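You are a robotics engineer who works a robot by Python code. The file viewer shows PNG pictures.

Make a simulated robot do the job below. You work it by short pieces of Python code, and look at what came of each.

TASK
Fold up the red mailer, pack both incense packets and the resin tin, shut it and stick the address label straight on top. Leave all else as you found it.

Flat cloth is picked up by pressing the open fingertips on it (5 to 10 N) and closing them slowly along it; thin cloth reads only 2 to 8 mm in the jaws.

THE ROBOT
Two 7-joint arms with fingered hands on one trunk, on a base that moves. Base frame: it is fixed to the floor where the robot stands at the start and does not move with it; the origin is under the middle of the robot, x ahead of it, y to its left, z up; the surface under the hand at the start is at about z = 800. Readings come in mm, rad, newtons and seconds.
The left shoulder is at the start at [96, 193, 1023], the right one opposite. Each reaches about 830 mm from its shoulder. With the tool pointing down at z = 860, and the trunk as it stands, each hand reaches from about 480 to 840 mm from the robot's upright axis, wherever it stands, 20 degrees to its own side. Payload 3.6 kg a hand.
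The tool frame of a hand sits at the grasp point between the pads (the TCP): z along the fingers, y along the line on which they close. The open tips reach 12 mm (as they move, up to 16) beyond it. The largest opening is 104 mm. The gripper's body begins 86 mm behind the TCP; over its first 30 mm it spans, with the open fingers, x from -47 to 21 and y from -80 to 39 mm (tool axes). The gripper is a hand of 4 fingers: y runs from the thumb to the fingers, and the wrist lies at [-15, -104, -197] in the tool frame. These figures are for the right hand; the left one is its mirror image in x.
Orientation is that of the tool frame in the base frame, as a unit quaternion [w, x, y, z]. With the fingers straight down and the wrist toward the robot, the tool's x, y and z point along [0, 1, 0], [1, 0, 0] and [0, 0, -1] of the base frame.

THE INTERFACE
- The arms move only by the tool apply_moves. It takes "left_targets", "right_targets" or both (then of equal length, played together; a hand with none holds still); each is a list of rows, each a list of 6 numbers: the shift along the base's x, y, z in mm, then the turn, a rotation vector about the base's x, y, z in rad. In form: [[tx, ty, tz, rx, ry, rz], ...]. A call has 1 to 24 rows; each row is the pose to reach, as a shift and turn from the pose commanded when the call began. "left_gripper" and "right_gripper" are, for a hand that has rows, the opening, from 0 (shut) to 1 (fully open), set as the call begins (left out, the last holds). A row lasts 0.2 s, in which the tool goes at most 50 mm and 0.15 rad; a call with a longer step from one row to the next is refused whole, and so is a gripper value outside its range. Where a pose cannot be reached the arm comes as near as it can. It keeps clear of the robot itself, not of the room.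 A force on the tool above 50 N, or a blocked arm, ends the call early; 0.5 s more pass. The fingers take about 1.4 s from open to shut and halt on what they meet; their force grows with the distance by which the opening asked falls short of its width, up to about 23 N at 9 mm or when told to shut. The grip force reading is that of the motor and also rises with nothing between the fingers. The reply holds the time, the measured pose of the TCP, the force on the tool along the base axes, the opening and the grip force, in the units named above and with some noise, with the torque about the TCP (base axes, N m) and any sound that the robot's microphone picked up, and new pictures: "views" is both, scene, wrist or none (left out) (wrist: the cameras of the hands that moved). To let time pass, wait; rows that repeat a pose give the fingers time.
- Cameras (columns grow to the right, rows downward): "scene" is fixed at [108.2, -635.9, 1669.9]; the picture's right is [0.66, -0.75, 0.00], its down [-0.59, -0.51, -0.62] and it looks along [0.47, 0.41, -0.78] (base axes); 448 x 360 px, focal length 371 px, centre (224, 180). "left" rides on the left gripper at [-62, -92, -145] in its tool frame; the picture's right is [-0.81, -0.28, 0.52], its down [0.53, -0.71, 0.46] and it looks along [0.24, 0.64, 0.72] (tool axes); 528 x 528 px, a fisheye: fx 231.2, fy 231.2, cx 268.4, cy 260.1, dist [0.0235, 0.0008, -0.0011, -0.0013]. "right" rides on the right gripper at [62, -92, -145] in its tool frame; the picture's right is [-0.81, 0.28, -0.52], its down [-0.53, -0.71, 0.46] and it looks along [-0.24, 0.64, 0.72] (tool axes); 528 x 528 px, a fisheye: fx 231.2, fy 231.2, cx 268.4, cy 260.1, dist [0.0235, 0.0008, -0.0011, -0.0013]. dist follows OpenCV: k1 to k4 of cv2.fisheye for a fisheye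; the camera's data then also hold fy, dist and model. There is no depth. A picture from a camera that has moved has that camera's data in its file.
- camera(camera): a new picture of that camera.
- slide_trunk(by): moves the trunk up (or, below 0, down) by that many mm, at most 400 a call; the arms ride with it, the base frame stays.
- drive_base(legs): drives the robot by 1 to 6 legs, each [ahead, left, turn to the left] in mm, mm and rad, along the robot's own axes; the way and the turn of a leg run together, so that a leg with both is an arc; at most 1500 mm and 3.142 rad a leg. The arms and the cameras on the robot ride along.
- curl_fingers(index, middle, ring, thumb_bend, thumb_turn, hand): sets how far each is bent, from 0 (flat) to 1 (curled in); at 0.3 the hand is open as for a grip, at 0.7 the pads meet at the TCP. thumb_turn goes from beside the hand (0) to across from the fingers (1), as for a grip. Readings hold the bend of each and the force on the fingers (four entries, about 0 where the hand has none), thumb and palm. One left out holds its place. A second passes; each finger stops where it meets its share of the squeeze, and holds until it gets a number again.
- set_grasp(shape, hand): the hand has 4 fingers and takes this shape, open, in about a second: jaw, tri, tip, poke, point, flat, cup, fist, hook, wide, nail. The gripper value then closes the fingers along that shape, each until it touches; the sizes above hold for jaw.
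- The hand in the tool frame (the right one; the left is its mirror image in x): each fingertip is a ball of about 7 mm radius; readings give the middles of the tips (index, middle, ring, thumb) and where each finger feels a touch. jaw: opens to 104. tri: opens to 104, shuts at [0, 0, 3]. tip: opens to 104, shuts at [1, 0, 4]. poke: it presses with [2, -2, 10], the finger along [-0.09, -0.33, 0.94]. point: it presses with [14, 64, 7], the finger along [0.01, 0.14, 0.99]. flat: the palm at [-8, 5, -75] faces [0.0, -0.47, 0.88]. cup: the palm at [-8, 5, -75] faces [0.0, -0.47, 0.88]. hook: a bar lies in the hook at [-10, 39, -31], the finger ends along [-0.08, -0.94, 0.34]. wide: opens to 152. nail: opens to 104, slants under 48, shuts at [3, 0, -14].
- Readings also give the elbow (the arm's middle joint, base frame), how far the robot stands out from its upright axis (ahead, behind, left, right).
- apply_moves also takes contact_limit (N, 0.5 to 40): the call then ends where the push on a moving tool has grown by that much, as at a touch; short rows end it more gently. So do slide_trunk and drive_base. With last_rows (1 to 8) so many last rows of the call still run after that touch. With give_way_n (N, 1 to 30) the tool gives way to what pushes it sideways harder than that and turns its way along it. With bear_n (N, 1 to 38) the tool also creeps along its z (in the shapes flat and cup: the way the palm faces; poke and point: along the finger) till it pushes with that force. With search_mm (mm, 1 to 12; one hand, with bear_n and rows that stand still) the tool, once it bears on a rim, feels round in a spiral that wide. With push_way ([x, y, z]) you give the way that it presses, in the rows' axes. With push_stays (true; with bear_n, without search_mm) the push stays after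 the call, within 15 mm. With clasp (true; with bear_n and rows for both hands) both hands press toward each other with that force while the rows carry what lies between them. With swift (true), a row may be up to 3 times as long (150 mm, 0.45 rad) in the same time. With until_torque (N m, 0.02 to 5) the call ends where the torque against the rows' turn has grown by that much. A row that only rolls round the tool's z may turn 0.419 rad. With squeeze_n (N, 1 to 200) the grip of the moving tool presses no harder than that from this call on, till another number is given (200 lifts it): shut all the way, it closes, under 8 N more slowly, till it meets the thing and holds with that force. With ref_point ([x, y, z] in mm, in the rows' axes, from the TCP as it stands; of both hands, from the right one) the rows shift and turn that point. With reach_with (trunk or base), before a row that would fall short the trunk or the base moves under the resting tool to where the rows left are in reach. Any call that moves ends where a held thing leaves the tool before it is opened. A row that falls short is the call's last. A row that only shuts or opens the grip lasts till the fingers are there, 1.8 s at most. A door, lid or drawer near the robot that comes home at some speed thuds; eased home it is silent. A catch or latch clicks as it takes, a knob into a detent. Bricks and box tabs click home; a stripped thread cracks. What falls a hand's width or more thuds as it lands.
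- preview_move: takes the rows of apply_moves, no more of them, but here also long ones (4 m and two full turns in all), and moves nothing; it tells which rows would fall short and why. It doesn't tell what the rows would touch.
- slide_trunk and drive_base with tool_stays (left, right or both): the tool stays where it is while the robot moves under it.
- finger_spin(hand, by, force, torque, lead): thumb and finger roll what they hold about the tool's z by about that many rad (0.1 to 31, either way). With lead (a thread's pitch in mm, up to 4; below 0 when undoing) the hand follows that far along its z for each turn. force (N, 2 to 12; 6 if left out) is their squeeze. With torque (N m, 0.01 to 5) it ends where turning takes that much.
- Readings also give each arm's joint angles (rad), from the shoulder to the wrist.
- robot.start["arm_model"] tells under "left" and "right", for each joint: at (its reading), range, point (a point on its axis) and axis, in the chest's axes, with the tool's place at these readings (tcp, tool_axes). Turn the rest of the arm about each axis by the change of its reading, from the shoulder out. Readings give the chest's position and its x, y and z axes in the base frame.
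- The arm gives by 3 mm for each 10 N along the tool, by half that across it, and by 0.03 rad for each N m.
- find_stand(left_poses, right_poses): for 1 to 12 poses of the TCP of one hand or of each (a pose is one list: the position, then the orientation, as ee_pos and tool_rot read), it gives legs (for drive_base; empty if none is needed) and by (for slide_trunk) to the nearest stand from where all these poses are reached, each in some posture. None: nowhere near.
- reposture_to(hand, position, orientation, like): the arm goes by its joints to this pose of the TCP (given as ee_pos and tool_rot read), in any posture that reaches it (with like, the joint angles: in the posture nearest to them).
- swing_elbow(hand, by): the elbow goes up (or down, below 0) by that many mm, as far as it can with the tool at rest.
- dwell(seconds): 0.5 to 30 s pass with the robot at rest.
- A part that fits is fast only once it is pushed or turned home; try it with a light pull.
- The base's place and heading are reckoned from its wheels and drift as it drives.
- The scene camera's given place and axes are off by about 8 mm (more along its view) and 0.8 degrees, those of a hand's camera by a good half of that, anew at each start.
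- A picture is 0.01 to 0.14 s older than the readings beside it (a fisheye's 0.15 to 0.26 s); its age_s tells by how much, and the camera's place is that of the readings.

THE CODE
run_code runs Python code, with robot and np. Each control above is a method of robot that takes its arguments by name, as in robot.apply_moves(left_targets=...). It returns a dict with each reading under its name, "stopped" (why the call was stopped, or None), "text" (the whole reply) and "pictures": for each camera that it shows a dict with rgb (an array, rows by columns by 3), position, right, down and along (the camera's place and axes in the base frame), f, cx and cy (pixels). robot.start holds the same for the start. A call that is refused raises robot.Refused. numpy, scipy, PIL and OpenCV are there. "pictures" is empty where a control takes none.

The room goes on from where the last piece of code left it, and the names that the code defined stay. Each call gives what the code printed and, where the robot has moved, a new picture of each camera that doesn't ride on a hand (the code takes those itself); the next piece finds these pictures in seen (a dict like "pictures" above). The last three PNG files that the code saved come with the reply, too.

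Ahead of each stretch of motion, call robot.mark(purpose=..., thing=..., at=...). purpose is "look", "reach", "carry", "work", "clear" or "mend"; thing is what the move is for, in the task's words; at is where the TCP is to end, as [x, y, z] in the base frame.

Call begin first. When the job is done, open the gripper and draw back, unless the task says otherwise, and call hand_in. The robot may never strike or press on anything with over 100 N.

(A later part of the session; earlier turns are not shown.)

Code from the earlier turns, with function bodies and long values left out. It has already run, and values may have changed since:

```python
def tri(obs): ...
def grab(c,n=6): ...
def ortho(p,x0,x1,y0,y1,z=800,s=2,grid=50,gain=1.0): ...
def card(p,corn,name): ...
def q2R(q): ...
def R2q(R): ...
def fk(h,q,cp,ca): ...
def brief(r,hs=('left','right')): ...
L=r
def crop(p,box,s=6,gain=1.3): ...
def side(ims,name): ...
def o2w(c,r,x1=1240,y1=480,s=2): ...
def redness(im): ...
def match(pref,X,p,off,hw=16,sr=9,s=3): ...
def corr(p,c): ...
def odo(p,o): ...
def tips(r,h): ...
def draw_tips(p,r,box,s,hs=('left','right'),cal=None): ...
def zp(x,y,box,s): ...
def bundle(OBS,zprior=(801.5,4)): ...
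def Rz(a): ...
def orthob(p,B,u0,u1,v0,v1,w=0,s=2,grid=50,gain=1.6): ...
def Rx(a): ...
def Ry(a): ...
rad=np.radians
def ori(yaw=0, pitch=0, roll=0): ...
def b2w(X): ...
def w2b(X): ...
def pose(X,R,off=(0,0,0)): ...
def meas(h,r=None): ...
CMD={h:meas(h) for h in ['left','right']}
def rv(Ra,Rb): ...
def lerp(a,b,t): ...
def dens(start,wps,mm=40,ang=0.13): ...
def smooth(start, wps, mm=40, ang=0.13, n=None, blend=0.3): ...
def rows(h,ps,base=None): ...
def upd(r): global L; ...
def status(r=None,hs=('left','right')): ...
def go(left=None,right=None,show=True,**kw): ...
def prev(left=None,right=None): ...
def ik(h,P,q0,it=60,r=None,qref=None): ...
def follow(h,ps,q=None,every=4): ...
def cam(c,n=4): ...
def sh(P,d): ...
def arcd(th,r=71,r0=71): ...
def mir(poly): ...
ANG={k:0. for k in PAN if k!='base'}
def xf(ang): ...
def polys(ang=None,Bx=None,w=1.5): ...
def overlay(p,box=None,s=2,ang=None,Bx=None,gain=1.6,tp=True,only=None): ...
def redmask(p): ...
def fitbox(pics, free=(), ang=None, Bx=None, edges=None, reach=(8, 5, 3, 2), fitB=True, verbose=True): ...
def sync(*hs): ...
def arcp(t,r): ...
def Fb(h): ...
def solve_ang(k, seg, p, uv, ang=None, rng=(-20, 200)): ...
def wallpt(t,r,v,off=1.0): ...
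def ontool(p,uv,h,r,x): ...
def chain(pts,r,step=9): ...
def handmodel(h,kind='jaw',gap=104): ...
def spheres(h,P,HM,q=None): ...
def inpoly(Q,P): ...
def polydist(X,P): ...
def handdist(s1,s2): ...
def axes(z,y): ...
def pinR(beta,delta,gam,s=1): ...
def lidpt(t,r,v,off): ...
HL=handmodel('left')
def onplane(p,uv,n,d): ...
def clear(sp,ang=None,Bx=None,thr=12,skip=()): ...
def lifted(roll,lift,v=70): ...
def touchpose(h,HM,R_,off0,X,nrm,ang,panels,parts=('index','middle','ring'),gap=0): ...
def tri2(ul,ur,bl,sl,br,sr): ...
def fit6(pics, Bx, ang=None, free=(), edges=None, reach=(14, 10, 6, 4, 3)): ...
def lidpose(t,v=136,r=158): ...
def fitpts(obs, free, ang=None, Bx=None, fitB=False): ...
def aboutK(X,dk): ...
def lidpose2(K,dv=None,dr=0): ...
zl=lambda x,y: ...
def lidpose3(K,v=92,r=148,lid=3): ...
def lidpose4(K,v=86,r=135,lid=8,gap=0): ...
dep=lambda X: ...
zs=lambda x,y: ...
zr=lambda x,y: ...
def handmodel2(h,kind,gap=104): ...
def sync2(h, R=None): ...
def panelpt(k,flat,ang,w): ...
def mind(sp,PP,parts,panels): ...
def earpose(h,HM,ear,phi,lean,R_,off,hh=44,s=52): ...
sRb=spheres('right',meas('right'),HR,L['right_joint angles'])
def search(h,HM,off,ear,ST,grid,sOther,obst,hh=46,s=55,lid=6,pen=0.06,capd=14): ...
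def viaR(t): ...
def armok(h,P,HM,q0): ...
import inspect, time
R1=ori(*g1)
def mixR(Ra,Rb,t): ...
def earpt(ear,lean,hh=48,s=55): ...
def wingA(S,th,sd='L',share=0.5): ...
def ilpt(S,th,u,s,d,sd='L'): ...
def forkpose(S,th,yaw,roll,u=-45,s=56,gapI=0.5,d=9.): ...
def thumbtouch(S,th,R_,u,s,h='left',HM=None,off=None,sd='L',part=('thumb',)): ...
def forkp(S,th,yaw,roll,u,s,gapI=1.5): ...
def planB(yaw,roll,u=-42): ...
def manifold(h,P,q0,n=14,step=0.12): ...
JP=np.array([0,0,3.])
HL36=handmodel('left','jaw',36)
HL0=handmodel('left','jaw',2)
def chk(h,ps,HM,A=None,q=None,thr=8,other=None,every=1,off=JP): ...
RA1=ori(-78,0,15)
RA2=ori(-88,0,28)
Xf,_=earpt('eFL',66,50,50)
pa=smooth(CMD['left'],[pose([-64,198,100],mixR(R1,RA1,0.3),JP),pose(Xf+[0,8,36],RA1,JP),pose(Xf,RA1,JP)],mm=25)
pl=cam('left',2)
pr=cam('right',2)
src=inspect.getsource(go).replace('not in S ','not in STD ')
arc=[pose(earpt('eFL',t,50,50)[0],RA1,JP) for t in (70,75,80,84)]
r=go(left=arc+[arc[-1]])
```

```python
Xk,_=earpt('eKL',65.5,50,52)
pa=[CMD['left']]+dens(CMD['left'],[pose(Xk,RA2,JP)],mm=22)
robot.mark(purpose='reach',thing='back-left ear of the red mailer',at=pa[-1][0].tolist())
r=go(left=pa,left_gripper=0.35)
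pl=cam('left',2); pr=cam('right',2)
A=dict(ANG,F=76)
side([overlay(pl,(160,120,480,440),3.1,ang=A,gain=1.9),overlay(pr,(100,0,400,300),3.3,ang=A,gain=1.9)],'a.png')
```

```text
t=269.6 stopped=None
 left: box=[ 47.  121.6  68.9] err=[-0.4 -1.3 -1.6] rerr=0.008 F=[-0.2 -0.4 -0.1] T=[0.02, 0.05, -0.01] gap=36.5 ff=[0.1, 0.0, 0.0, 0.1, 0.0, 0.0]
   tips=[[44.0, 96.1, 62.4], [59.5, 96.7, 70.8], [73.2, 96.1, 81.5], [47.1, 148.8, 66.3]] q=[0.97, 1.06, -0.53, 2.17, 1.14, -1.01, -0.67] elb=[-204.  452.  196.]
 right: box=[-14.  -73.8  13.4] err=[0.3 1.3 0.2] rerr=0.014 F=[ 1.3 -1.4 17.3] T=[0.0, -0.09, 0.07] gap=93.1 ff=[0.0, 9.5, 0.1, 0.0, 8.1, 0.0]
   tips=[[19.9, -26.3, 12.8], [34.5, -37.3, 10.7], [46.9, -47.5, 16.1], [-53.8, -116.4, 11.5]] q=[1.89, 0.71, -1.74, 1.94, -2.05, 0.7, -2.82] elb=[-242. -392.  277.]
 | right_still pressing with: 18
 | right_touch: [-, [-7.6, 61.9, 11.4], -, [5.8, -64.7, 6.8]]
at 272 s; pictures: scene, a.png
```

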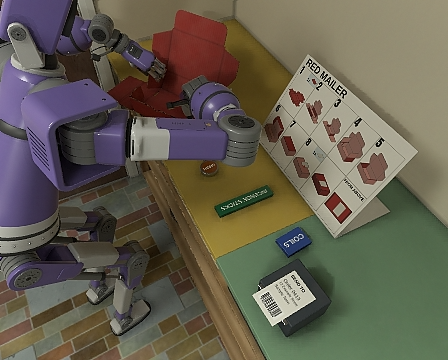

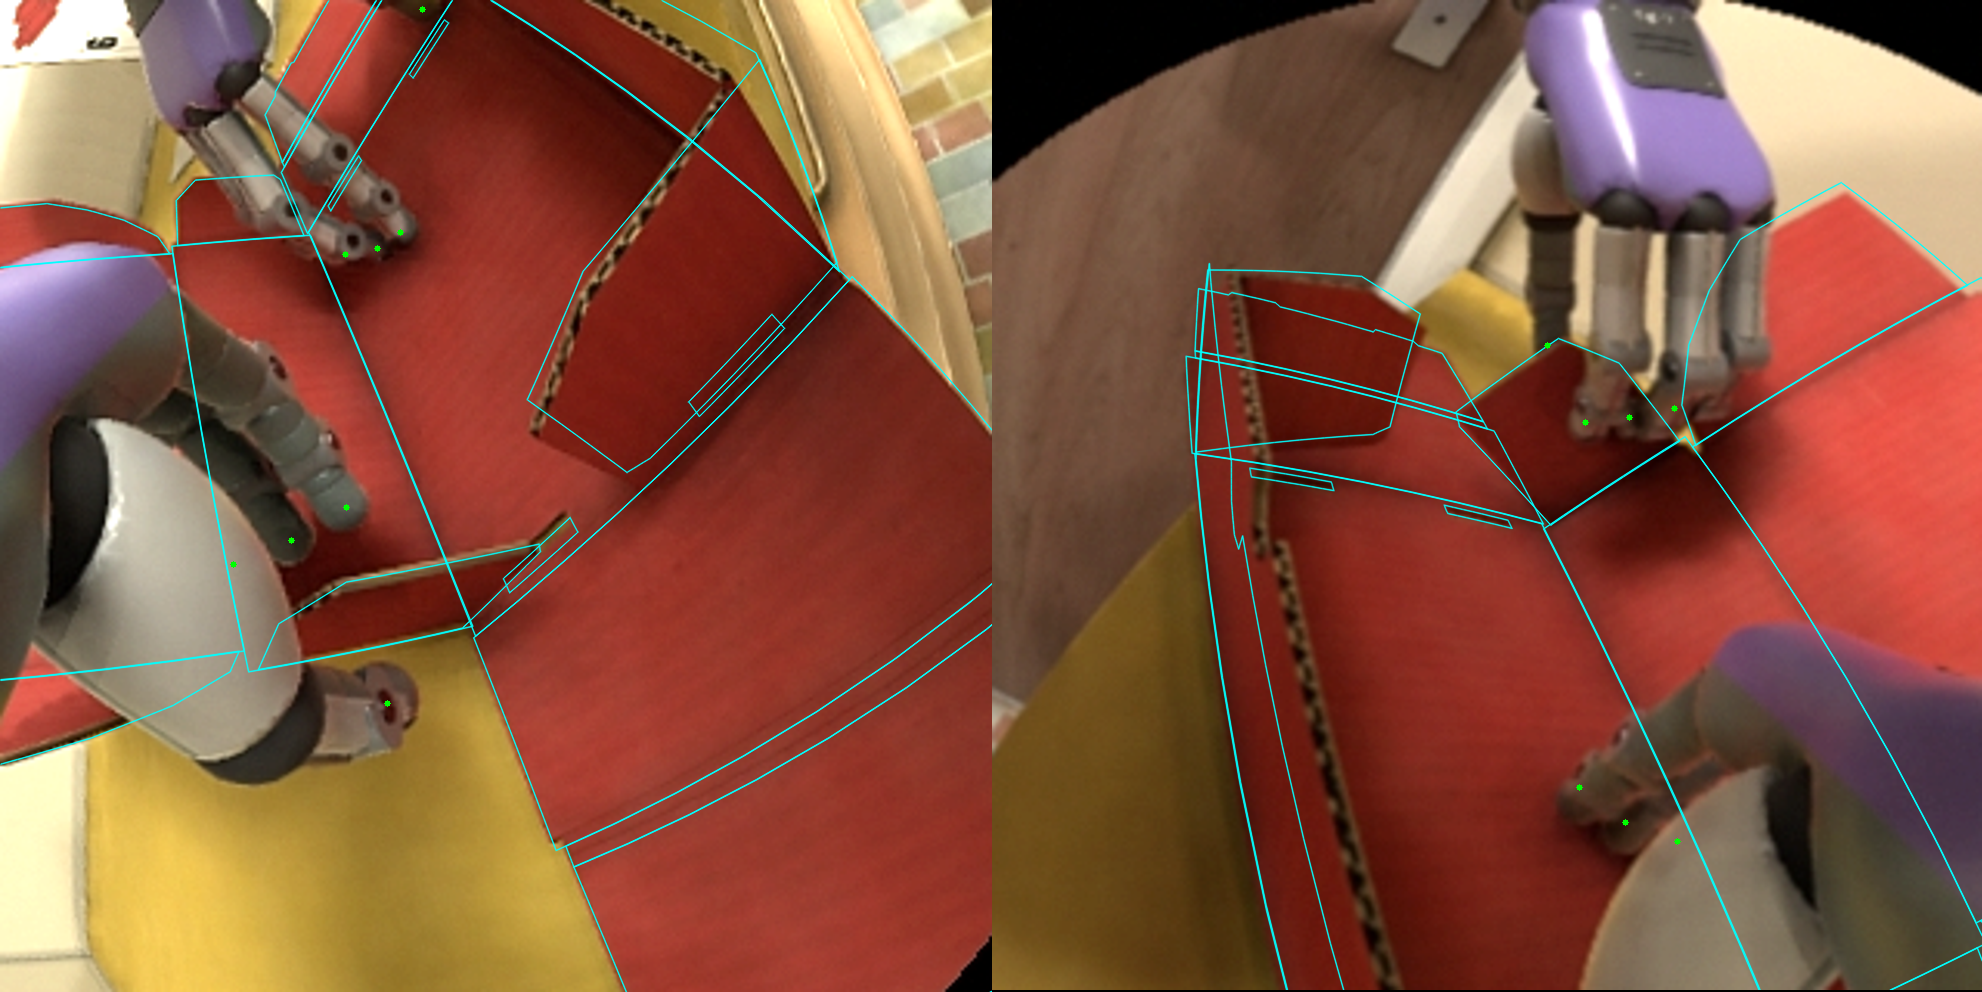

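```python
ANG['F']=82
arc=[];AA=[]
for t in (70,75,80,84,87):
    X,A=earpt('eKL',t,50,52); arc.append(pose(X,mixR(RA2,ori(-88,0,34),(t-65)/22),JP)); AA.append(A)
chk('left',arc,HL36,AA,thr=14)
robot.mark(purpose='work',thing='back wall of the red mailer',at=arc[-1][0].tolist())
r=go(left=[CMD['left']],left_gripper=0.0,show=False); print(r['stopped'],Fb('left'),r['left_finger forces'],r['left_finger_gap'])
r=go(left=arc+[arc[-1]])
pl=cam('left',2); pr=cam('right',2)
A=dict(ANG,K=87)
side([overlay(pl,s=1.9,ang=A,gain=1.9),overlay(pr,s=1.9,ang=A,gain=1.9)],'a.png')
```

```text
0 [ 44. 123.  66.] e 0 [ 0.9  1.1 -0.5  2.2  1.1 -1.  -0.6] h74 w122 middle-eKL:14 ring-eKL:14 
  1 [ 38. 123.  63.] e 0 [ 0.9  1.1 -0.5  2.2  1.  -1.  -0.6] h77 w122 middle-eKL:14 ring-eKL:13 
  2 [ 33. 123.  59.] e 0 [ 0.9  1.1 -0.5  2.3  1.  -0.9 -0.6] h80 w122 middle-eKL:14 ring-eKL:13 
  3 [ 29. 123.  56.] e 0 [ 0.8  1.1 -0.5  2.3  0.9 -0.9 -0.6] h83 w123 middle-eKL:14 ring-eKL:12 
  4 [ 26. 123.  54.] e 0 [ 0.8  1.1 -0.5  2.3  0.9 -0.9 -0.6] h85 w123 middle-eKL:14 ring-eKL:12 
None [-0.0035 -1.2165  1.1   ] [2.2, 3.1, 2.6, 0.0, 5.8, 0.1] 3.1
t=277.1 stopped=None
 left: box=[ 24.7 120.1  59.5] err=[ 0.3 -2.8  3.2] rerr=0.010 F=[ 0.7 -3.6  4.7] T=[0.05, -0.21, -0.2] gap=2.6 ff=[1.2, 3.2, 7.0, 0.0, 6.3, 0.0]
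   tips=[[21.8, 118.1, 54.3], [36.1, 115.5, 62.2], [47.1, 114.5, 74.9], [26.1, 131.8, 56.3]] q=[0.81, 1.12, -0.5, 2.3, 0.92, -0.88, -0.58] elb=[-229.  471.  198.]
 right: box=[-14.4 -73.7  13.6] err=[-0.1  1.3  0.4] rerr=0.014 F=[-0.6 -0.9 17.2] T=[-0.03, -0.05, 0.04] gap=93.0 ff=[0.0, 9.6, 0.1, 0.0, 8.5, 0.0]
   tips=[[19.5, -26.3, 12.9], [34.1, -35.8, 10.9], [46.5, -47.4, 16.2], [-53.9, -115.9, 10.8]] q=[1.89, 0.71, -1.74, 1.94, -2.05, 0.7, -2.82] elb=[-241. -392.  276.]
 | left_touch: [[-4.7, -4.0, 3.2], [11.7, -0.7, 4.8], [28.1, 2.9, 3.9], [-1.2, -6.1, 2.0]]
 | right_still pressing with: 18
 | right_touch: [-, [-7.8, 63.0, 11.4], -, [3.9, -64.8, 8.0]]
at 280 s; pictures: scene
```

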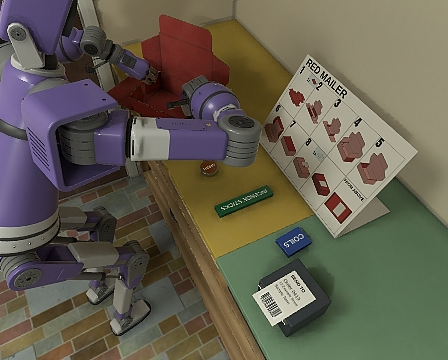

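```python
side([overlay(pl,s=1.9,ang=A,gain=1.9),overlay(pr,s=1.9,ang=A,gain=1.9)],'b.png')
```

```text
at 280 s; pictures: none, as the robot has not moved
```

View b.png

```text
The path b.png is not an absolute path, it should start with `/`. Maybe you meant /b.png?
```

```python
import os; print(os.getcwd(), [(f,os.path.getsize(f)) for f in os.listdir('.') if f.endswith('png')][:12])
overlay(pl,s=1.9,ang=A,gain=1.9).save('a.png'); overlay(pr,s=1.9,ang=A,gain=1.9).save('b.png')
```

```text
/workdir/runs/start0 [('a.png', 1897836), ('c.png', 684327), ('scene.png', 922740), ('right_o.png', 725785), ('left_o.png', 957521), ('card.png', 951476), ('cardl.png', 723392), ('left.png', 912258), ('scene_o.png', 1349213), ('b.png', 1897836), ('right.png', 839217)]
at 280 s; pictures: a.png, b.png
```

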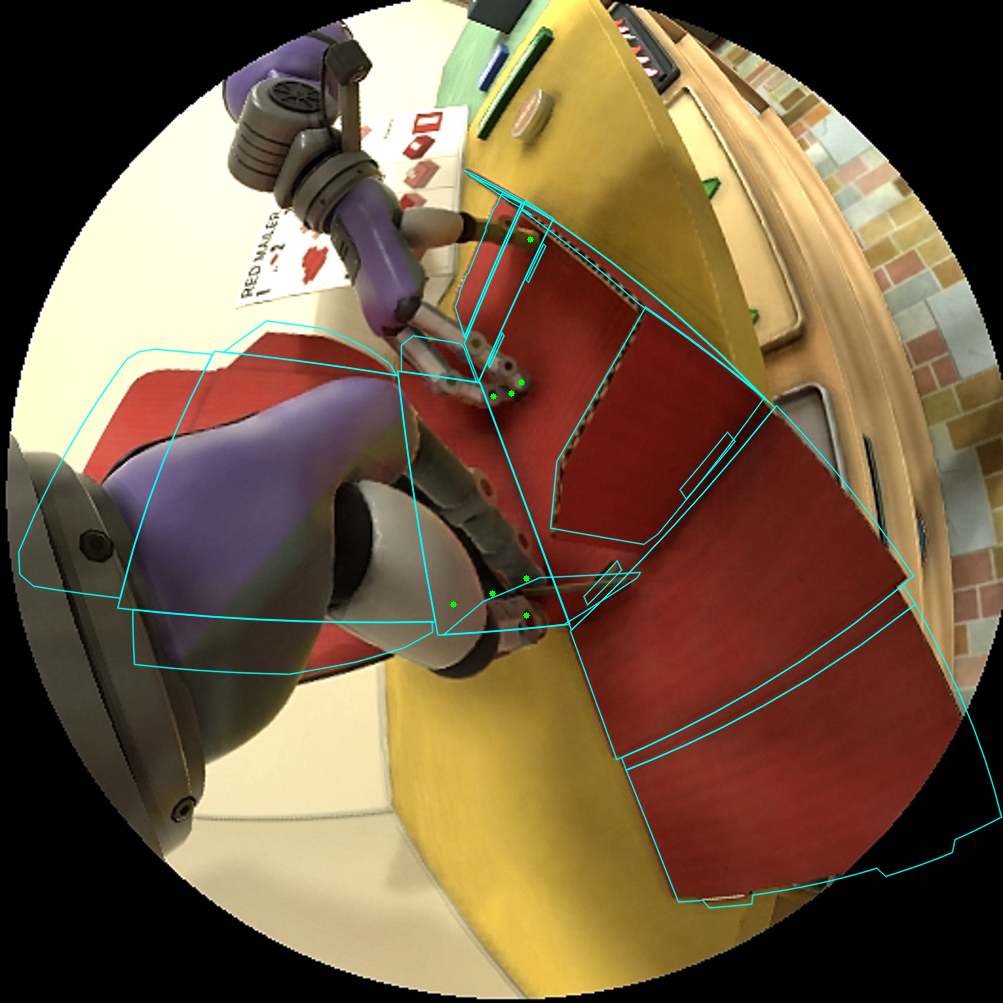

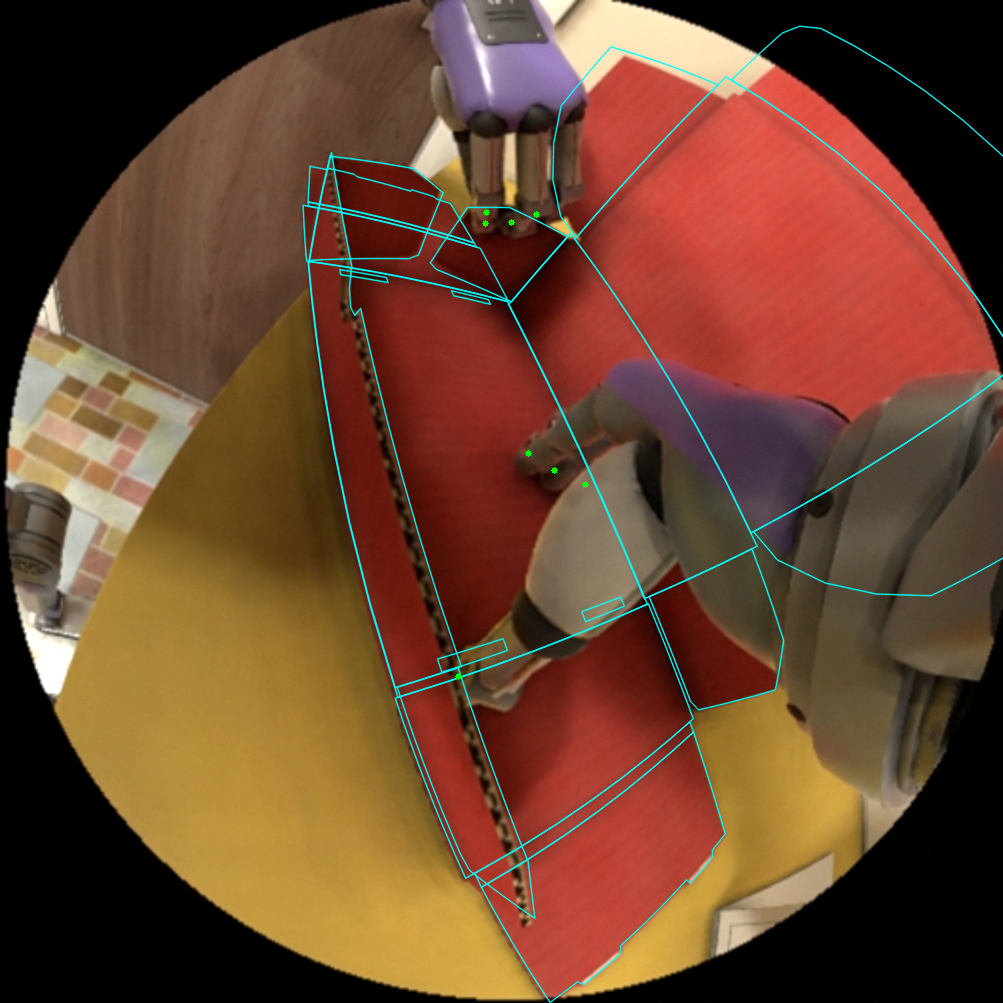

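```python
ANG.update(F=81,K=81,lid=0)
MF=manifold('left',CMD['left'],np.array(L['left_joint angles']),10,0.15)
qlow=[q for i,q,pts in MF if pts[3][2]>L['left_elbow'][2]-85][0]; print(qlow.round(2))
HL45=handmodel('left','jaw',45)
UP=-28; SP=49
Re=ori(-70,55,0); X0=np.array([UP,194.5+SP,1.2]); hd=np.array([np.cos(rad(-70)),np.sin(rad(-70)),0])
wps=[pose([12,128,98],ori(-85,0,30),JP),pose([-20,215,95],ori(-75,22,12),JP),pose(X0-hd*62+[0,0,45],ori(-70,48,0),JP),pose(X0-hd*55+[0,0,3],Re,JP),pose(X0,Re,JP)]
pa=smooth(CMD['left'],wps,mm=30,ang=0.12)
q=chk('left',pa,HL45,ANG,qlow,thr=10)
CAR=[(8,0,50,-72),(17,0,45,-76),(28,0,38,-80),(32,14,29,-82),(36,28,20,-84),(41,43,10,-85),(46,58,0,-85),(51,72,-10,-85),(56,84,-18,-85)]
pc=[];AA=[]
for S_,th,p_,y_ in CAR:
    X,A=ilpt(S_,th,UP,SP,0); pc.append(pose(X,ori(y_,p_,8*min(1,S_/40)),JP)); AA.append(A)
q=chk('left',pc,HL0,AA,q,thr=10,other=sRb)
```

```text
[ 0.62  0.83 -0.18  2.3   0.92 -1.15 -0.81]
  0 [ 18. 126.  80.] e 0 [ 0.7  0.8 -0.2  2.4  1.  -1.3 -0.7] h139 w167  
  1 [  7. 143.  95.] e 0 [ 0.6  0.9 -0.   2.4  1.1 -1.2 -0.7] h121 w159  
  2 [ -1. 163.  97.] e 0 [ 0.5  0.9  0.2  2.3  1.3 -1.2 -0.8] h102 w160  
  3 [ -9. 184.  96.] e 0 [ 0.3  0.9  0.3  2.3  1.5 -1.1 -0.9] h86 w151  
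  4 [-16. 204.  93.] e 0 [ 0.2  0.9  0.4  2.2  1.6 -1.2 -1. ] h76 w139  
  5 [-23. 225.  87.] e 0 [ 0.2  0.8  0.5  2.1  1.8 -1.2 -1.1] h51 w116  
  6 [-30. 245.  78.] e 0 [ 0.1  0.7  0.6  2.   1.9 -1.3 -1.2] h28 w90  wrist-handle:28 
  7 [-37. 264.  67.] e 0 [ 0.1  0.7  0.6  1.9  2.  -1.3 -1.3] h22 w67  wrist-handle:22 
  8 [-43. 283.  55.] e 0 [ 0.1  0.6  0.7  1.8  2.1 -1.4 -1.4] h35 w47  wrist-handle:35 
  9 [-48. 297.  38.] e 0 [ 0.1  0.6  0.7  1.6  2.2 -1.5 -1.5] h67 w31 wrist-wall:31 
  10 [-46. 294.  12.] e 0 [ 0.2  0.5  0.6  1.5  2.2 -1.5 -1.6] h110 w31 wrist-wall:31 
  11 [-38. 270.   3.] e 0 [ 0.2  0.5  0.6  1.5  2.2 -1.5 -1.6] h128 w47  
  12 [-28. 244.   1.] e 0 [ 0.3  0.5  0.5  1.5  2.2 -1.5 -1.6] h135 w64  
  0 [-28. 242.  19.] e 0 [ 0.2  0.5  0.5  1.6  2.1 -1.4 -1.5] h99 w63 index-IL:-2 middle-IL:-3 ring-IL:0 thumb-IL:-2 251
  1 [-28. 238.  38.] e 0 [ 0.2  0.6  0.5  1.7  2.1 -1.4 -1.5] h64 w61 index-IL:-2 middle-IL:-2 ring-IL:0 thumb-IL:-2 249
  2 [-28. 229.  61.] e 0 [ 0.3  0.7  0.5  1.8  2.  -1.4 -1.4] h31 w71 index-IL:-2 middle-IL:-2 ring-IL:1 thumb-IL:-1 wrist-handle:31 243
  3 [-28. 216.  78.] e 0 [ 0.3  0.8  0.4  2.   1.9 -1.3 -1.2] h30 w93 index-IL:-1 middle-IL:-2 ring-IL:0 thumb-IL:-1 wrist-handle:30 233
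  4 [-28. 200.  92.] e 0 [ 0.3  0.9  0.3  2.1  1.8 -1.3 -1. ] h55 w119 index-IL:-1 middle-IL:-1 ring-IL:0 thumb-IL:-1 215
  5 [-28. 179. 103.] e 0 [ 0.5  1.1  0.1  2.2  1.7 -1.2 -0.8] h69 w133 index-IL:0 middle-IL:-1 ring-IL:-2 thumb-IL:-1 187
  6 [-28. 156. 106.] e 0 [ 0.9  1.1 -0.2  2.3  1.5 -1.3 -0.5] h77 w117 index-IL:0 middle-IL:-2 ring-IL:-4 thumb-IL:-1 159
  7 [-28. 135. 104.] e 0 [ 1.1  1.  -0.5  2.3  1.3 -1.5 -0.3] h62 w124 index-IL:0 middle-IL:-3 ring-IL:-6 thumb-IL:-1 131
  8 [-28. 118.  98.] e 0 [ 1.3  0.9 -0.6  2.2  1.2 -1.7 -0.2] h78 w140 index-IL:-3 middle-IL:-3 ring-IL:-7 thumb-IL:-2 108
at 280 s; pictures: none, as the robot has not moved
```

```python
UP=-36; SP=49
Re=ori(-48,55,0); X0=np.array([UP,194.5+SP,1.2]); hd=np.array([np.cos(rad(-48)),np.sin(rad(-48)),0])
wps=[pose([12,128,98],ori(-85,0,30),JP),pose([-40,205,90],ori(-62,22,15),JP),pose(X0-hd*62+[0,0,42],ori(-48,48,0),JP),pose(X0-hd*58+[0,0,3],Re,JP),pose(X0,Re,JP)]
pa=smooth(CMD['left'],wps,mm=30,ang=0.12)
q=chk('left',pa,HL45,ANG,qlow,thr=10)
CAR=[(8,0,58,-48),(17,0,62,-49),(28,0,68,-52),(32,14,76,-57),(36,28,84,-62),(41,43,93,-68),(46,58,103,-73),(51,72,112,-77),(56,84,120,-80)]
pc=[];AA=[]
for S_,th,p_,y_ in CAR:
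    X,A=ilpt(S_,th,UP,SP,0); pc.append(pose(X,Rx(rad(S_+th))@ori(y_,p_,0),JP)); AA.append(A)
q=chk('left',pc,HL0,AA,q,thr=10,other=sRb)
print([round(float(np.linalg.norm(rv(a[1],b[1]))),2) for a,b in zip(pc,pc[1:])])
```

```text
0 [ 17. 127.  81.] e 0 [ 0.7  0.8 -0.1  2.4  1.  -1.3 -0.7] h139 w167  
  1 [  3. 142.  94.] e 0 [ 0.6  0.9 -0.   2.4  1.1 -1.2 -0.6] h128 w164  
  2 [-10. 160.  95.] e 0 [ 0.4  0.9  0.2  2.4  1.2 -1.1 -0.6] h120 w171  
  3 [-22. 178.  93.] e 0 [ 0.2  0.8  0.4  2.4  1.3 -1.1 -0.7] h118 w182  
  4 [-33. 197.  88.] e 0 [ 0.1  0.7  0.5  2.4  1.4 -1.  -0.8] h124 w182  
  5 [-43. 215.  82.] e 0 [-0.   0.6  0.6  2.4  1.5 -1.  -0.9] h112 w177  
  6 [-53. 233.  74.] e 0 [-0.1  0.5  0.7  2.3  1.7 -1.  -1. ] h99 w161  
  7 [-61. 252.  64.] e 0 [-0.1  0.5  0.7  2.2  1.8 -1.  -1.2] h94 w147  
  8 [-68. 269.  53.] e 0 [-0.1  0.4  0.8  2.1  1.9 -1.1 -1.3] h102 w135  
  9 [-75. 284.  38.] e 0 [-0.1  0.3  0.8  2.   2.1 -1.1 -1.4] h124 w127  
  10 [-74. 285.  13.] e 0 [-0.   0.2  0.8  1.9  2.1 -1.2 -1.6] h158 w125  
  11 [-56. 265.   3.] e 0 [ 0.   0.2  0.7  1.8  2.1 -1.2 -1.6] h169 w132  
  12 [-36. 244.   1.] e 0 [ 0.1  0.2  0.6  1.8  2.1 -1.1 -1.6] h172 w141 thumb-IL:8 
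  0 [-36. 242.  19.] e 0 [ 0.   0.2  0.6  2.   2.  -1.1 -1.6] h151 w145 index-IL:-2 middle-IL:-2 ring-IL:1 thumb-IL:-3 251
  1 [-36. 238.  38.] e 0 [ 0.   0.3  0.6  2.1  1.9 -1.1 -1.5] h131 w149 index-IL:-2 middle-IL:-2 ring-IL:1 thumb-IL:-2 248
  2 [-36. 229.  61.] e 0 [ 0.   0.4  0.6  2.1  1.9 -1.1 -1.5] h110 w149 index-IL:-2 middle-IL:-2 ring-IL:1 thumb-IL:-1 242
  3 [-36. 216.  78.] e 0 [ 0.   0.5  0.6  2.2  1.7 -1.1 -1.4] h93 w152 index-IL:-1 middle-IL:-1 ring-IL:1 thumb-IL:-1 234
  4 [-36. 200.  92.] e 0 [ 0.1  0.7  0.5  2.3  1.6 -1.1 -1.2] h101 w166 index-IL:-1 middle-IL:-1 ring-IL:1 thumb-IL:-1 217
  5 [-36. 179. 103.] e 0 [ 0.3  1.   0.3  2.4  1.5 -1.1 -0.9] h90 w152 index-IL:-1 middle-IL:-1 ring-IL:0 thumb-IL:-1 188
  6 [-36. 156. 106.] e 0 [ 0.8  1.2 -0.2  2.3  1.5 -1.2 -0.7] h83 w112 index-IL:-1 middle-IL:-1 ring-IL:-1 thumb-IL:-1 159
  7 [-36. 135. 104.] e 0 [ 1.2  1.  -0.5  2.3  1.4 -1.5 -0.5] h61 w123 index-IL:-1 middle-IL:-1 ring-IL:-1 thumb-IL:-1 131
  8 [-36. 118.  98.] e 0 [ 1.3  0.8 -0.7  2.2  1.3 -1.7 -0.4] h79 w142 index-IL:-4 middle-IL:-1 ring-IL:-2 thumb-IL:-2 106
[0.12, 0.14, 0.23, 0.22, 0.24, 0.21, 0.2, 0.17]
at 280 s; pictures: none, as the robot has not moved
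```

```python
robot.mark(purpose='reach',thing='left side wall of the red mailer',at=pa[-1][0].tolist())
r=go(left=[CMD['left']],left_gripper=0.44,show=False)
upd(robot.swing_elbow(hand='left',by=-85)); status()
prev(left=pa)
r=go(left=pa[:11])
pl=cam('left',2); pr=cam('right',2)
overlay(pl,s=1.9,gain=1.7).save('a.png'); overlay(pr,s=1.9,gain=1.9).save('b.png')
```

```text
t=284.2 stopped=None
 left: box=[ 25.2 121.5  56.9] err=[ 0.7 -1.4  0.6] rerr=0.006 F=[0.6 0.3 0.1] T=[-0.01, 0.04, -0.03] gap=44.8 ff=[0.0, 0.0, 0.0, 0.1, 0.0, 0.0]
   tips=[[23.4, 91.3, 50.6], [37.2, 91.6, 60.3], [49.3, 93.1, 72.8], [25.5, 151.8, 53.7]] q=[0.63, 0.8, -0.18, 2.3, 0.92, -1.17, -0.82] elb=[-255.  418.  119.]
 right: box=[-14.  -73.   13.6] err=[0.4 2.1 0.4] rerr=0.014 F=[-0.1 -0.7 18. ] T=[0.05, -0.07, 0.04] gap=93.5 ff=[0.0, 9.4, 0.1, 0.1, 8.2, 0.1]
   tips=[[19.9, -25.5, 12.9], [33.4, -37.1, 11.2], [47.0, -46.7, 16.1], [-53.6, -115.3, 10.4]] q=[1.89, 0.71, -1.74, 1.94, -2.05, 0.7, -2.82] elb=[-241. -392.  276.]
 | right_still pressing with: 18
 | right_touch: [-, [-8.5, 61.8, 10.9], -, [4.1, -64.6, 8.1]]
every row is in reach
left fingertips at the last pose, as now bent (base frame): [[676.0, 375.0, 825.0], [687.0, 388.0, 825.0], [695.0, 403.0, 827.0], [652.0, 401.0, 776.0]]
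t=287.6 stopped=None
 left: box=[-75.6 285.8  15.1] err=[-0.4 -1.3  0.8] rerr=0.007 F=[ 0.6 -0.3  0.3] T=[-0.03, -0.03, -0.01] gap=44.8 ff=[0.1, 0.0, 0.0, 0.1, 0.0, 0.0]
   tips=[[-66.1, 266.3, 37.2], [-53.7, 277.8, 37.6], [-43.4, 291.7, 38.9], [-86.1, 296.7, -11.3]] q=[-0.01, 0.21, 0.79, 1.86, 2.09, -1.26, -1.56] elb=[-464.  329.   66.]
 right: box=[-14.2 -73.2  13.8] err=[0.1 1.8 0.6] rerr=0.009 F=[-0.5 -0.4 17.8] T=[0.08, -0.12, -0.01] gap=93.6 ff=[0.0, 10.3, 0.1, 0.1, 7.7, 0.0]
   tips=[[19.7, -25.8, 13.5], [33.2, -37.4, 11.8], [46.7, -47.0, 16.7], [-53.8, -115.5, 10.3]] q=[1.89, 0.71, -1.74, 1.94, -2.05, 0.7, -2.82] elb=[-243. -391.  277.]
 | right_still pressing with: 18
 | right_touch: [-, [-8.2, 62.4, 11.9], -, [4.2, -63.5, 8.4]]
at 290 s; pictures: scene, a.png, b.png
```

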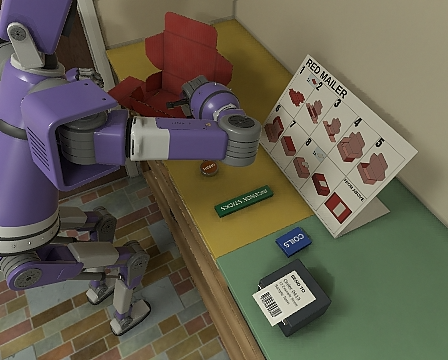

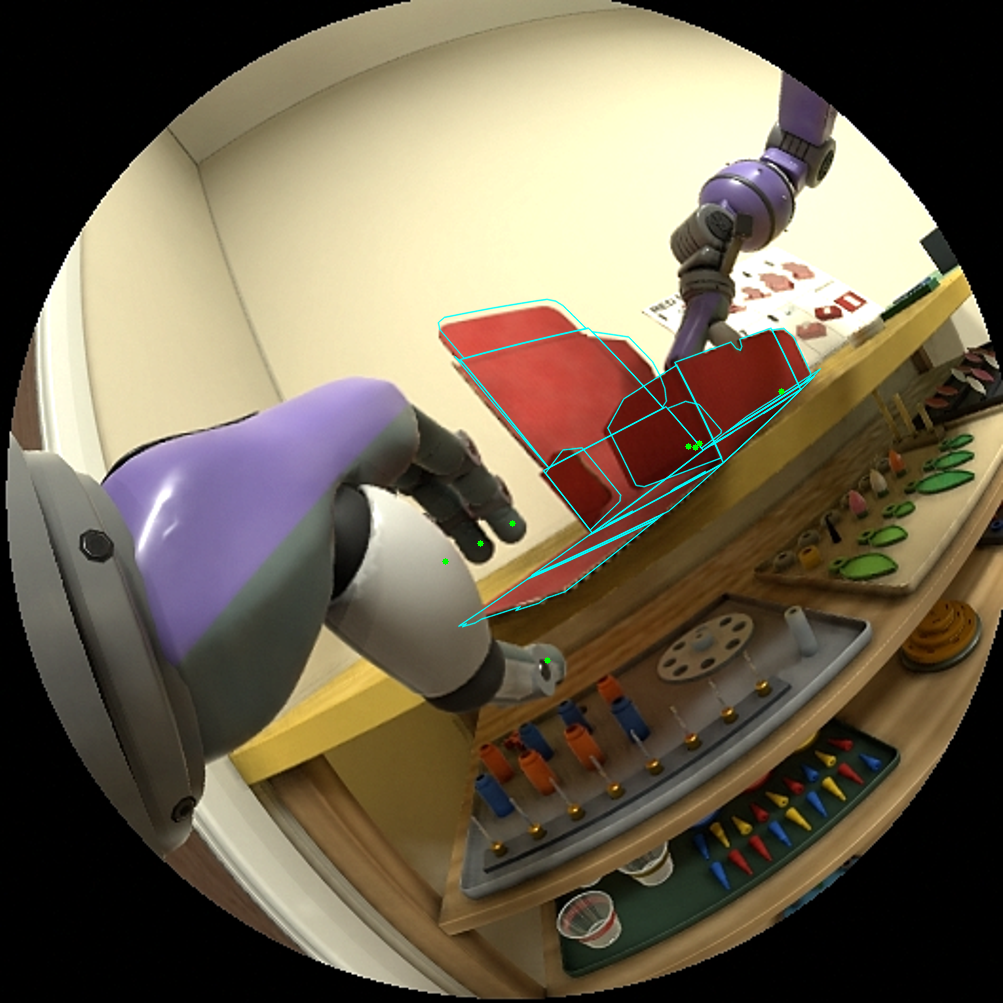

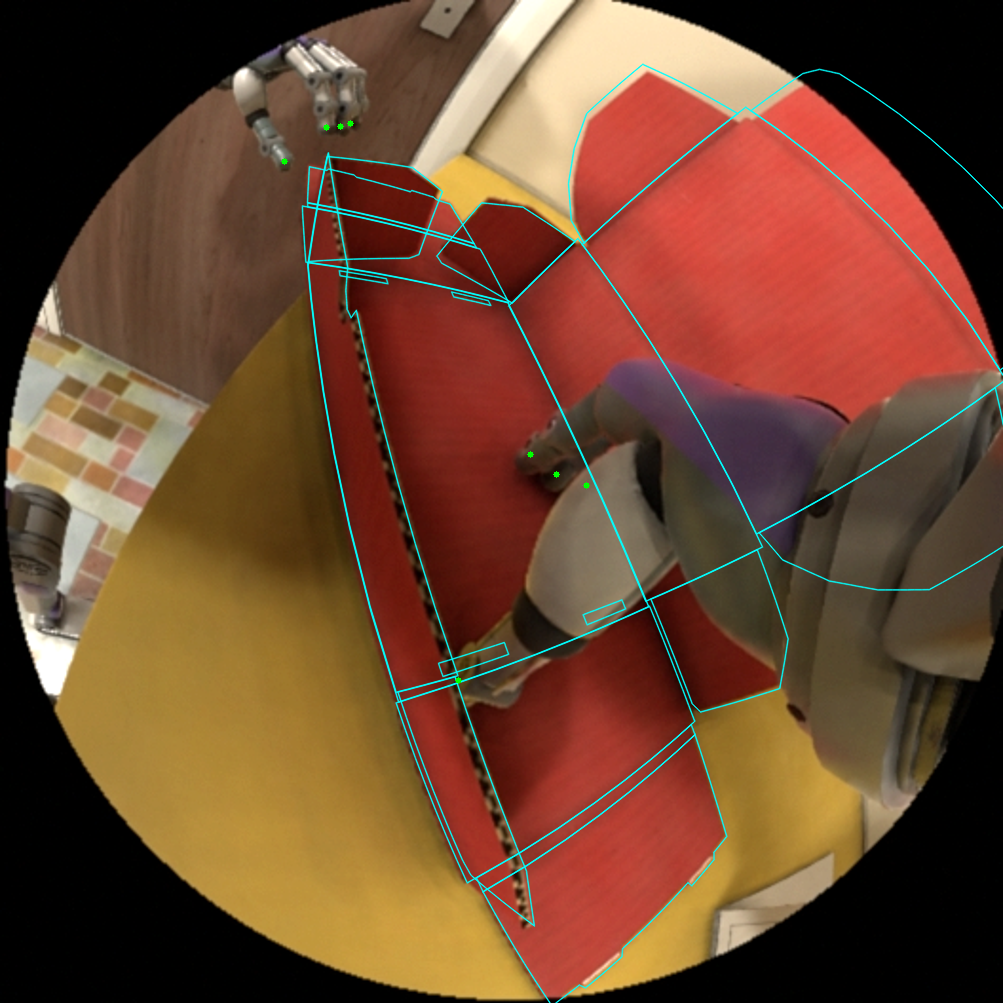

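```python
ANG.update(F=79,K=78)
r=go(left=pa[11:],show=False); print(r['stopped'],Fb('left'))
robot.mark(purpose='work',thing='left side wall of the red mailer',at=pc[-1][0].tolist())
r=go(left=dens(CMD['left'],pc[:2],mm=14),show=False); print(r['stopped'],Fb('left'),r['left_finger forces'])
mid=[lerp(pc[1],pc[2],t) for t in (0.25,0.5,0.75,1,1)]
r=go(left=mid,left_gripper=0.0,squeeze_n=14)
pl=cam('left',2); pr=cam('right',2); A=wingA(28,0)
overlay(pl,s=1.9,ang=A,gain=1.7).save('a.png'); overlay(pr,(100,0,350,250),s=4,ang=A,gain=1.9).save('b.png')
```

```text
None [0.0334 0.1972 0.4   ]
None [-0.8037  0.6435 -0.4   ] [0.0, 0.1, 0.0, 0.1, 0.6, 0.0]
t=297.7 stopped=None
 left: box=[-37.1 228.8  63.2] err=[ 0.7 -1.2  0.4] rerr=0.005 F=[-0.1  0.3 -1.3] T=[-0.02, -0.02, -0.01] gap=23.9 ff=[0.1, 0.0, 0.0, 0.0, 1.0, 0.1]
   tips=[[-36.5, 212.5, 68.8], [-24.9, 227.1, 68.8], [-12.7, 236.3, 78.8], [-42.5, 248.1, 40.2]] q=[0.01, 0.36, 0.65, 2.14, 1.86, -1.06, -1.48] elb=[-443.  370.   77.]
 right: box=[-14.  -73.3  13.7] err=[0.4 1.8 0.5] rerr=0.011 F=[-0.7 -0.7 17.6] T=[0.02, -0.1, -0.03] gap=93.5 ff=[0.1, 9.4, 0.0, 0.0, 8.2, 0.1]
   tips=[[20.0, -25.9, 13.1], [33.5, -37.5, 11.5], [47.1, -47.1, 16.3], [-53.6, -115.5, 10.4]] q=[1.89, 0.71, -1.74, 1.94, -2.05, 0.7, -2.82] elb=[-243. -391.  274.]
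 | left_touch: [-, -, -, [-0.6, -28.7, -11.7]]
 | right_still pressing with: 18
 | right_touch: [-, [-8.4, 62.3, 11.7], -, [4.3, -63.4, 7.7]]
at 300 s; pictures: scene, a.png, b.png
```

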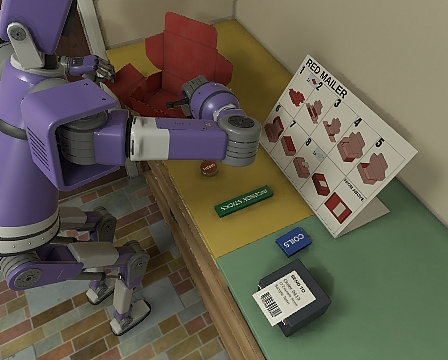

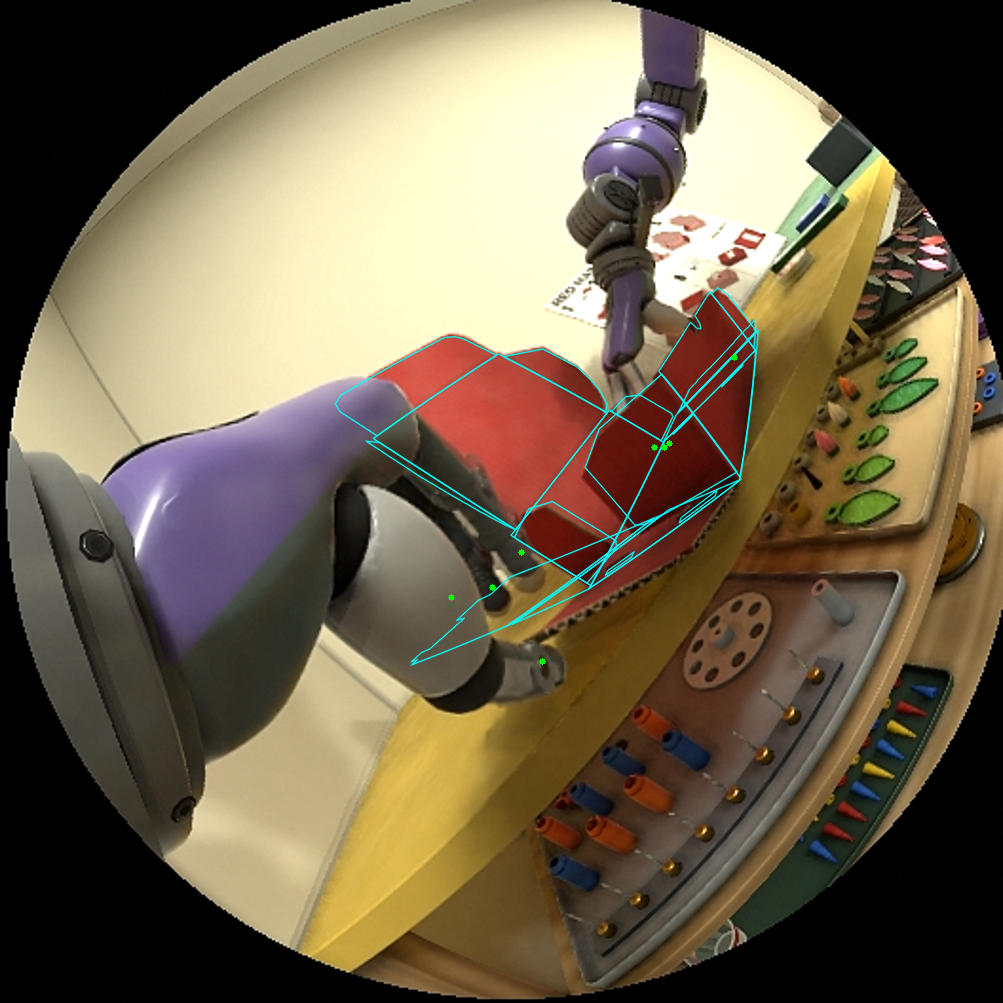

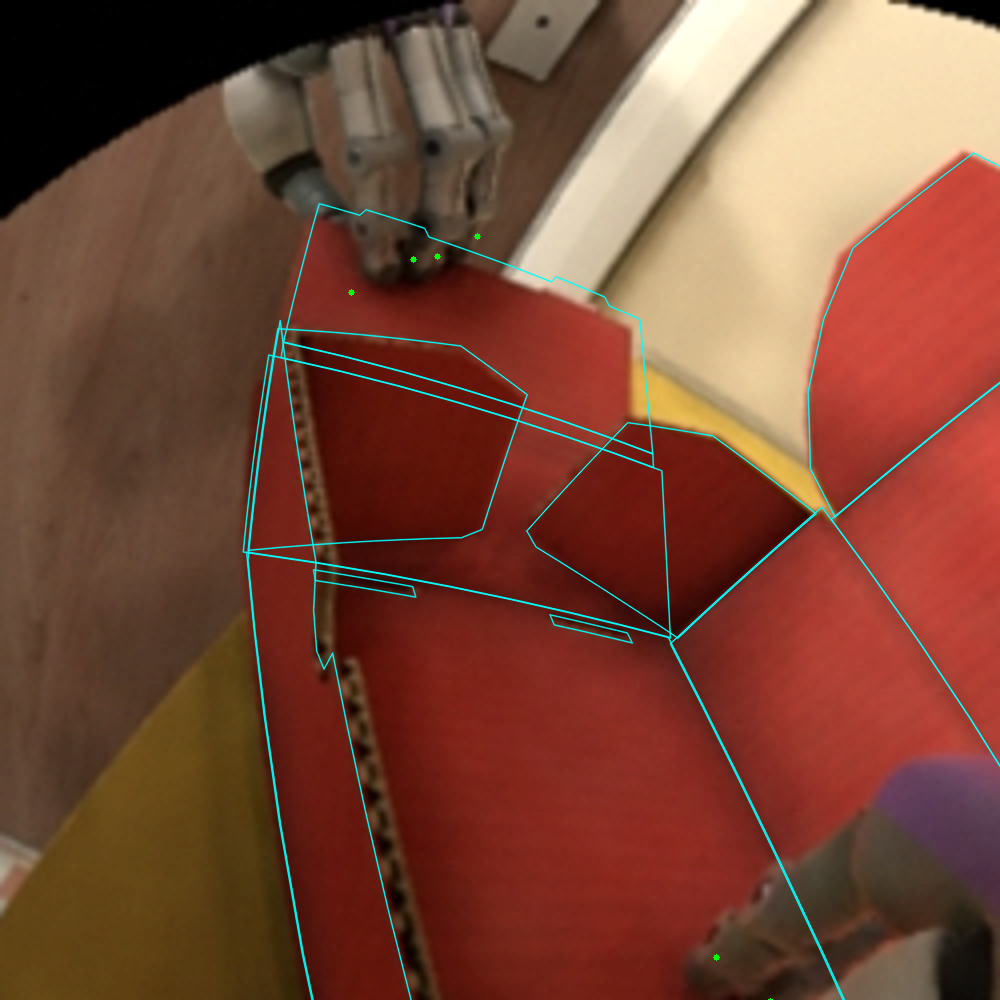

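```python
upd(robot.dwell(seconds=0.5)); status(); print(L['left_fingertips'],L['left_bend'])
pl=cam('left',2); pr=cam('right',2)
a,b=fitbox([pr,pl],free=('SL','IL'),ang=wingA(22,6),edges=('SL','IL'),fitB=False)
overlay(pl,(150,150,420,420),s=3.7,ang=a,gain=1.7).save('a.png'); overlay(pr,(100,0,350,250),s=4,ang=a,gain=1.9).save('b.png')
```

```text
t=302.8 stopped=None
 left: box=[-39.6 229.5  62.8] err=[-1.9 -0.6 -0. ] rerr=0.006 F=[-2.3  2.1  0.3] T=[-0.01, -0.02, -0.09] gap=0.7 ff=[6.9, 4.2, 0.5, 0.0, 12.4, 0.0]
   tips=[[-42.7, 229.1, 57.2], [-29.7, 235.2, 62.6], [-18.5, 244.8, 69.8], [-41.7, 240.4, 50.0]] q=[0.01, 0.37, 0.65, 2.14, 1.87, -1.07, -1.48] elb=[-443.  370.   77.]
 right: box=[-14.1 -73.3  13.6] err=[0.2 1.8 0.4] rerr=0.013 F=[-0.6 -1.5 17.2] T=[0.01, -0.04, -0.01] gap=93.4 ff=[0.0, 9.2, 0.1, 0.0, 8.4, 0.1]
   tips=[[19.8, -25.9, 12.9], [33.4, -37.5, 11.3], [46.9, -47.1, 16.2], [-53.8, -115.5, 10.4]] q=[1.89, 0.71, -1.74, 1.94, -2.05, 0.7, -2.82] elb=[-243. -391.  274.]
 | left_mean force: [-2.09, 1.83, 0.69]
 | left_touch: [[-3.9, -7.8, 3.1], [10.8, -6.1, 4.7], [26.1, -5.7, 2.7], [-0.5, -11.8, -0.3]]
 | right_mean force: [0.19, -1.07, 17.63]
 | right_still pressing with: 18
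 | right_touch: [-, [-8.2, 61.2, 11.2], -, [4.3, -64.4, 7.7]]
[[-4.3, -4.3, 2.2], [10.9, -1.9, 3.0], [27.0, -1.1, 0.0], [0.6, -16.8, 2.2]] [0.72, 0.72, 0.72, 0.62, 1.0]
n [14, 32] med 0.37 B [741.6   157.    800.      0.168] {'SL': np.float64(16.1), 'IL': np.float64(14.1)}
at 305 s; pictures: scene, a.png, b.png
```

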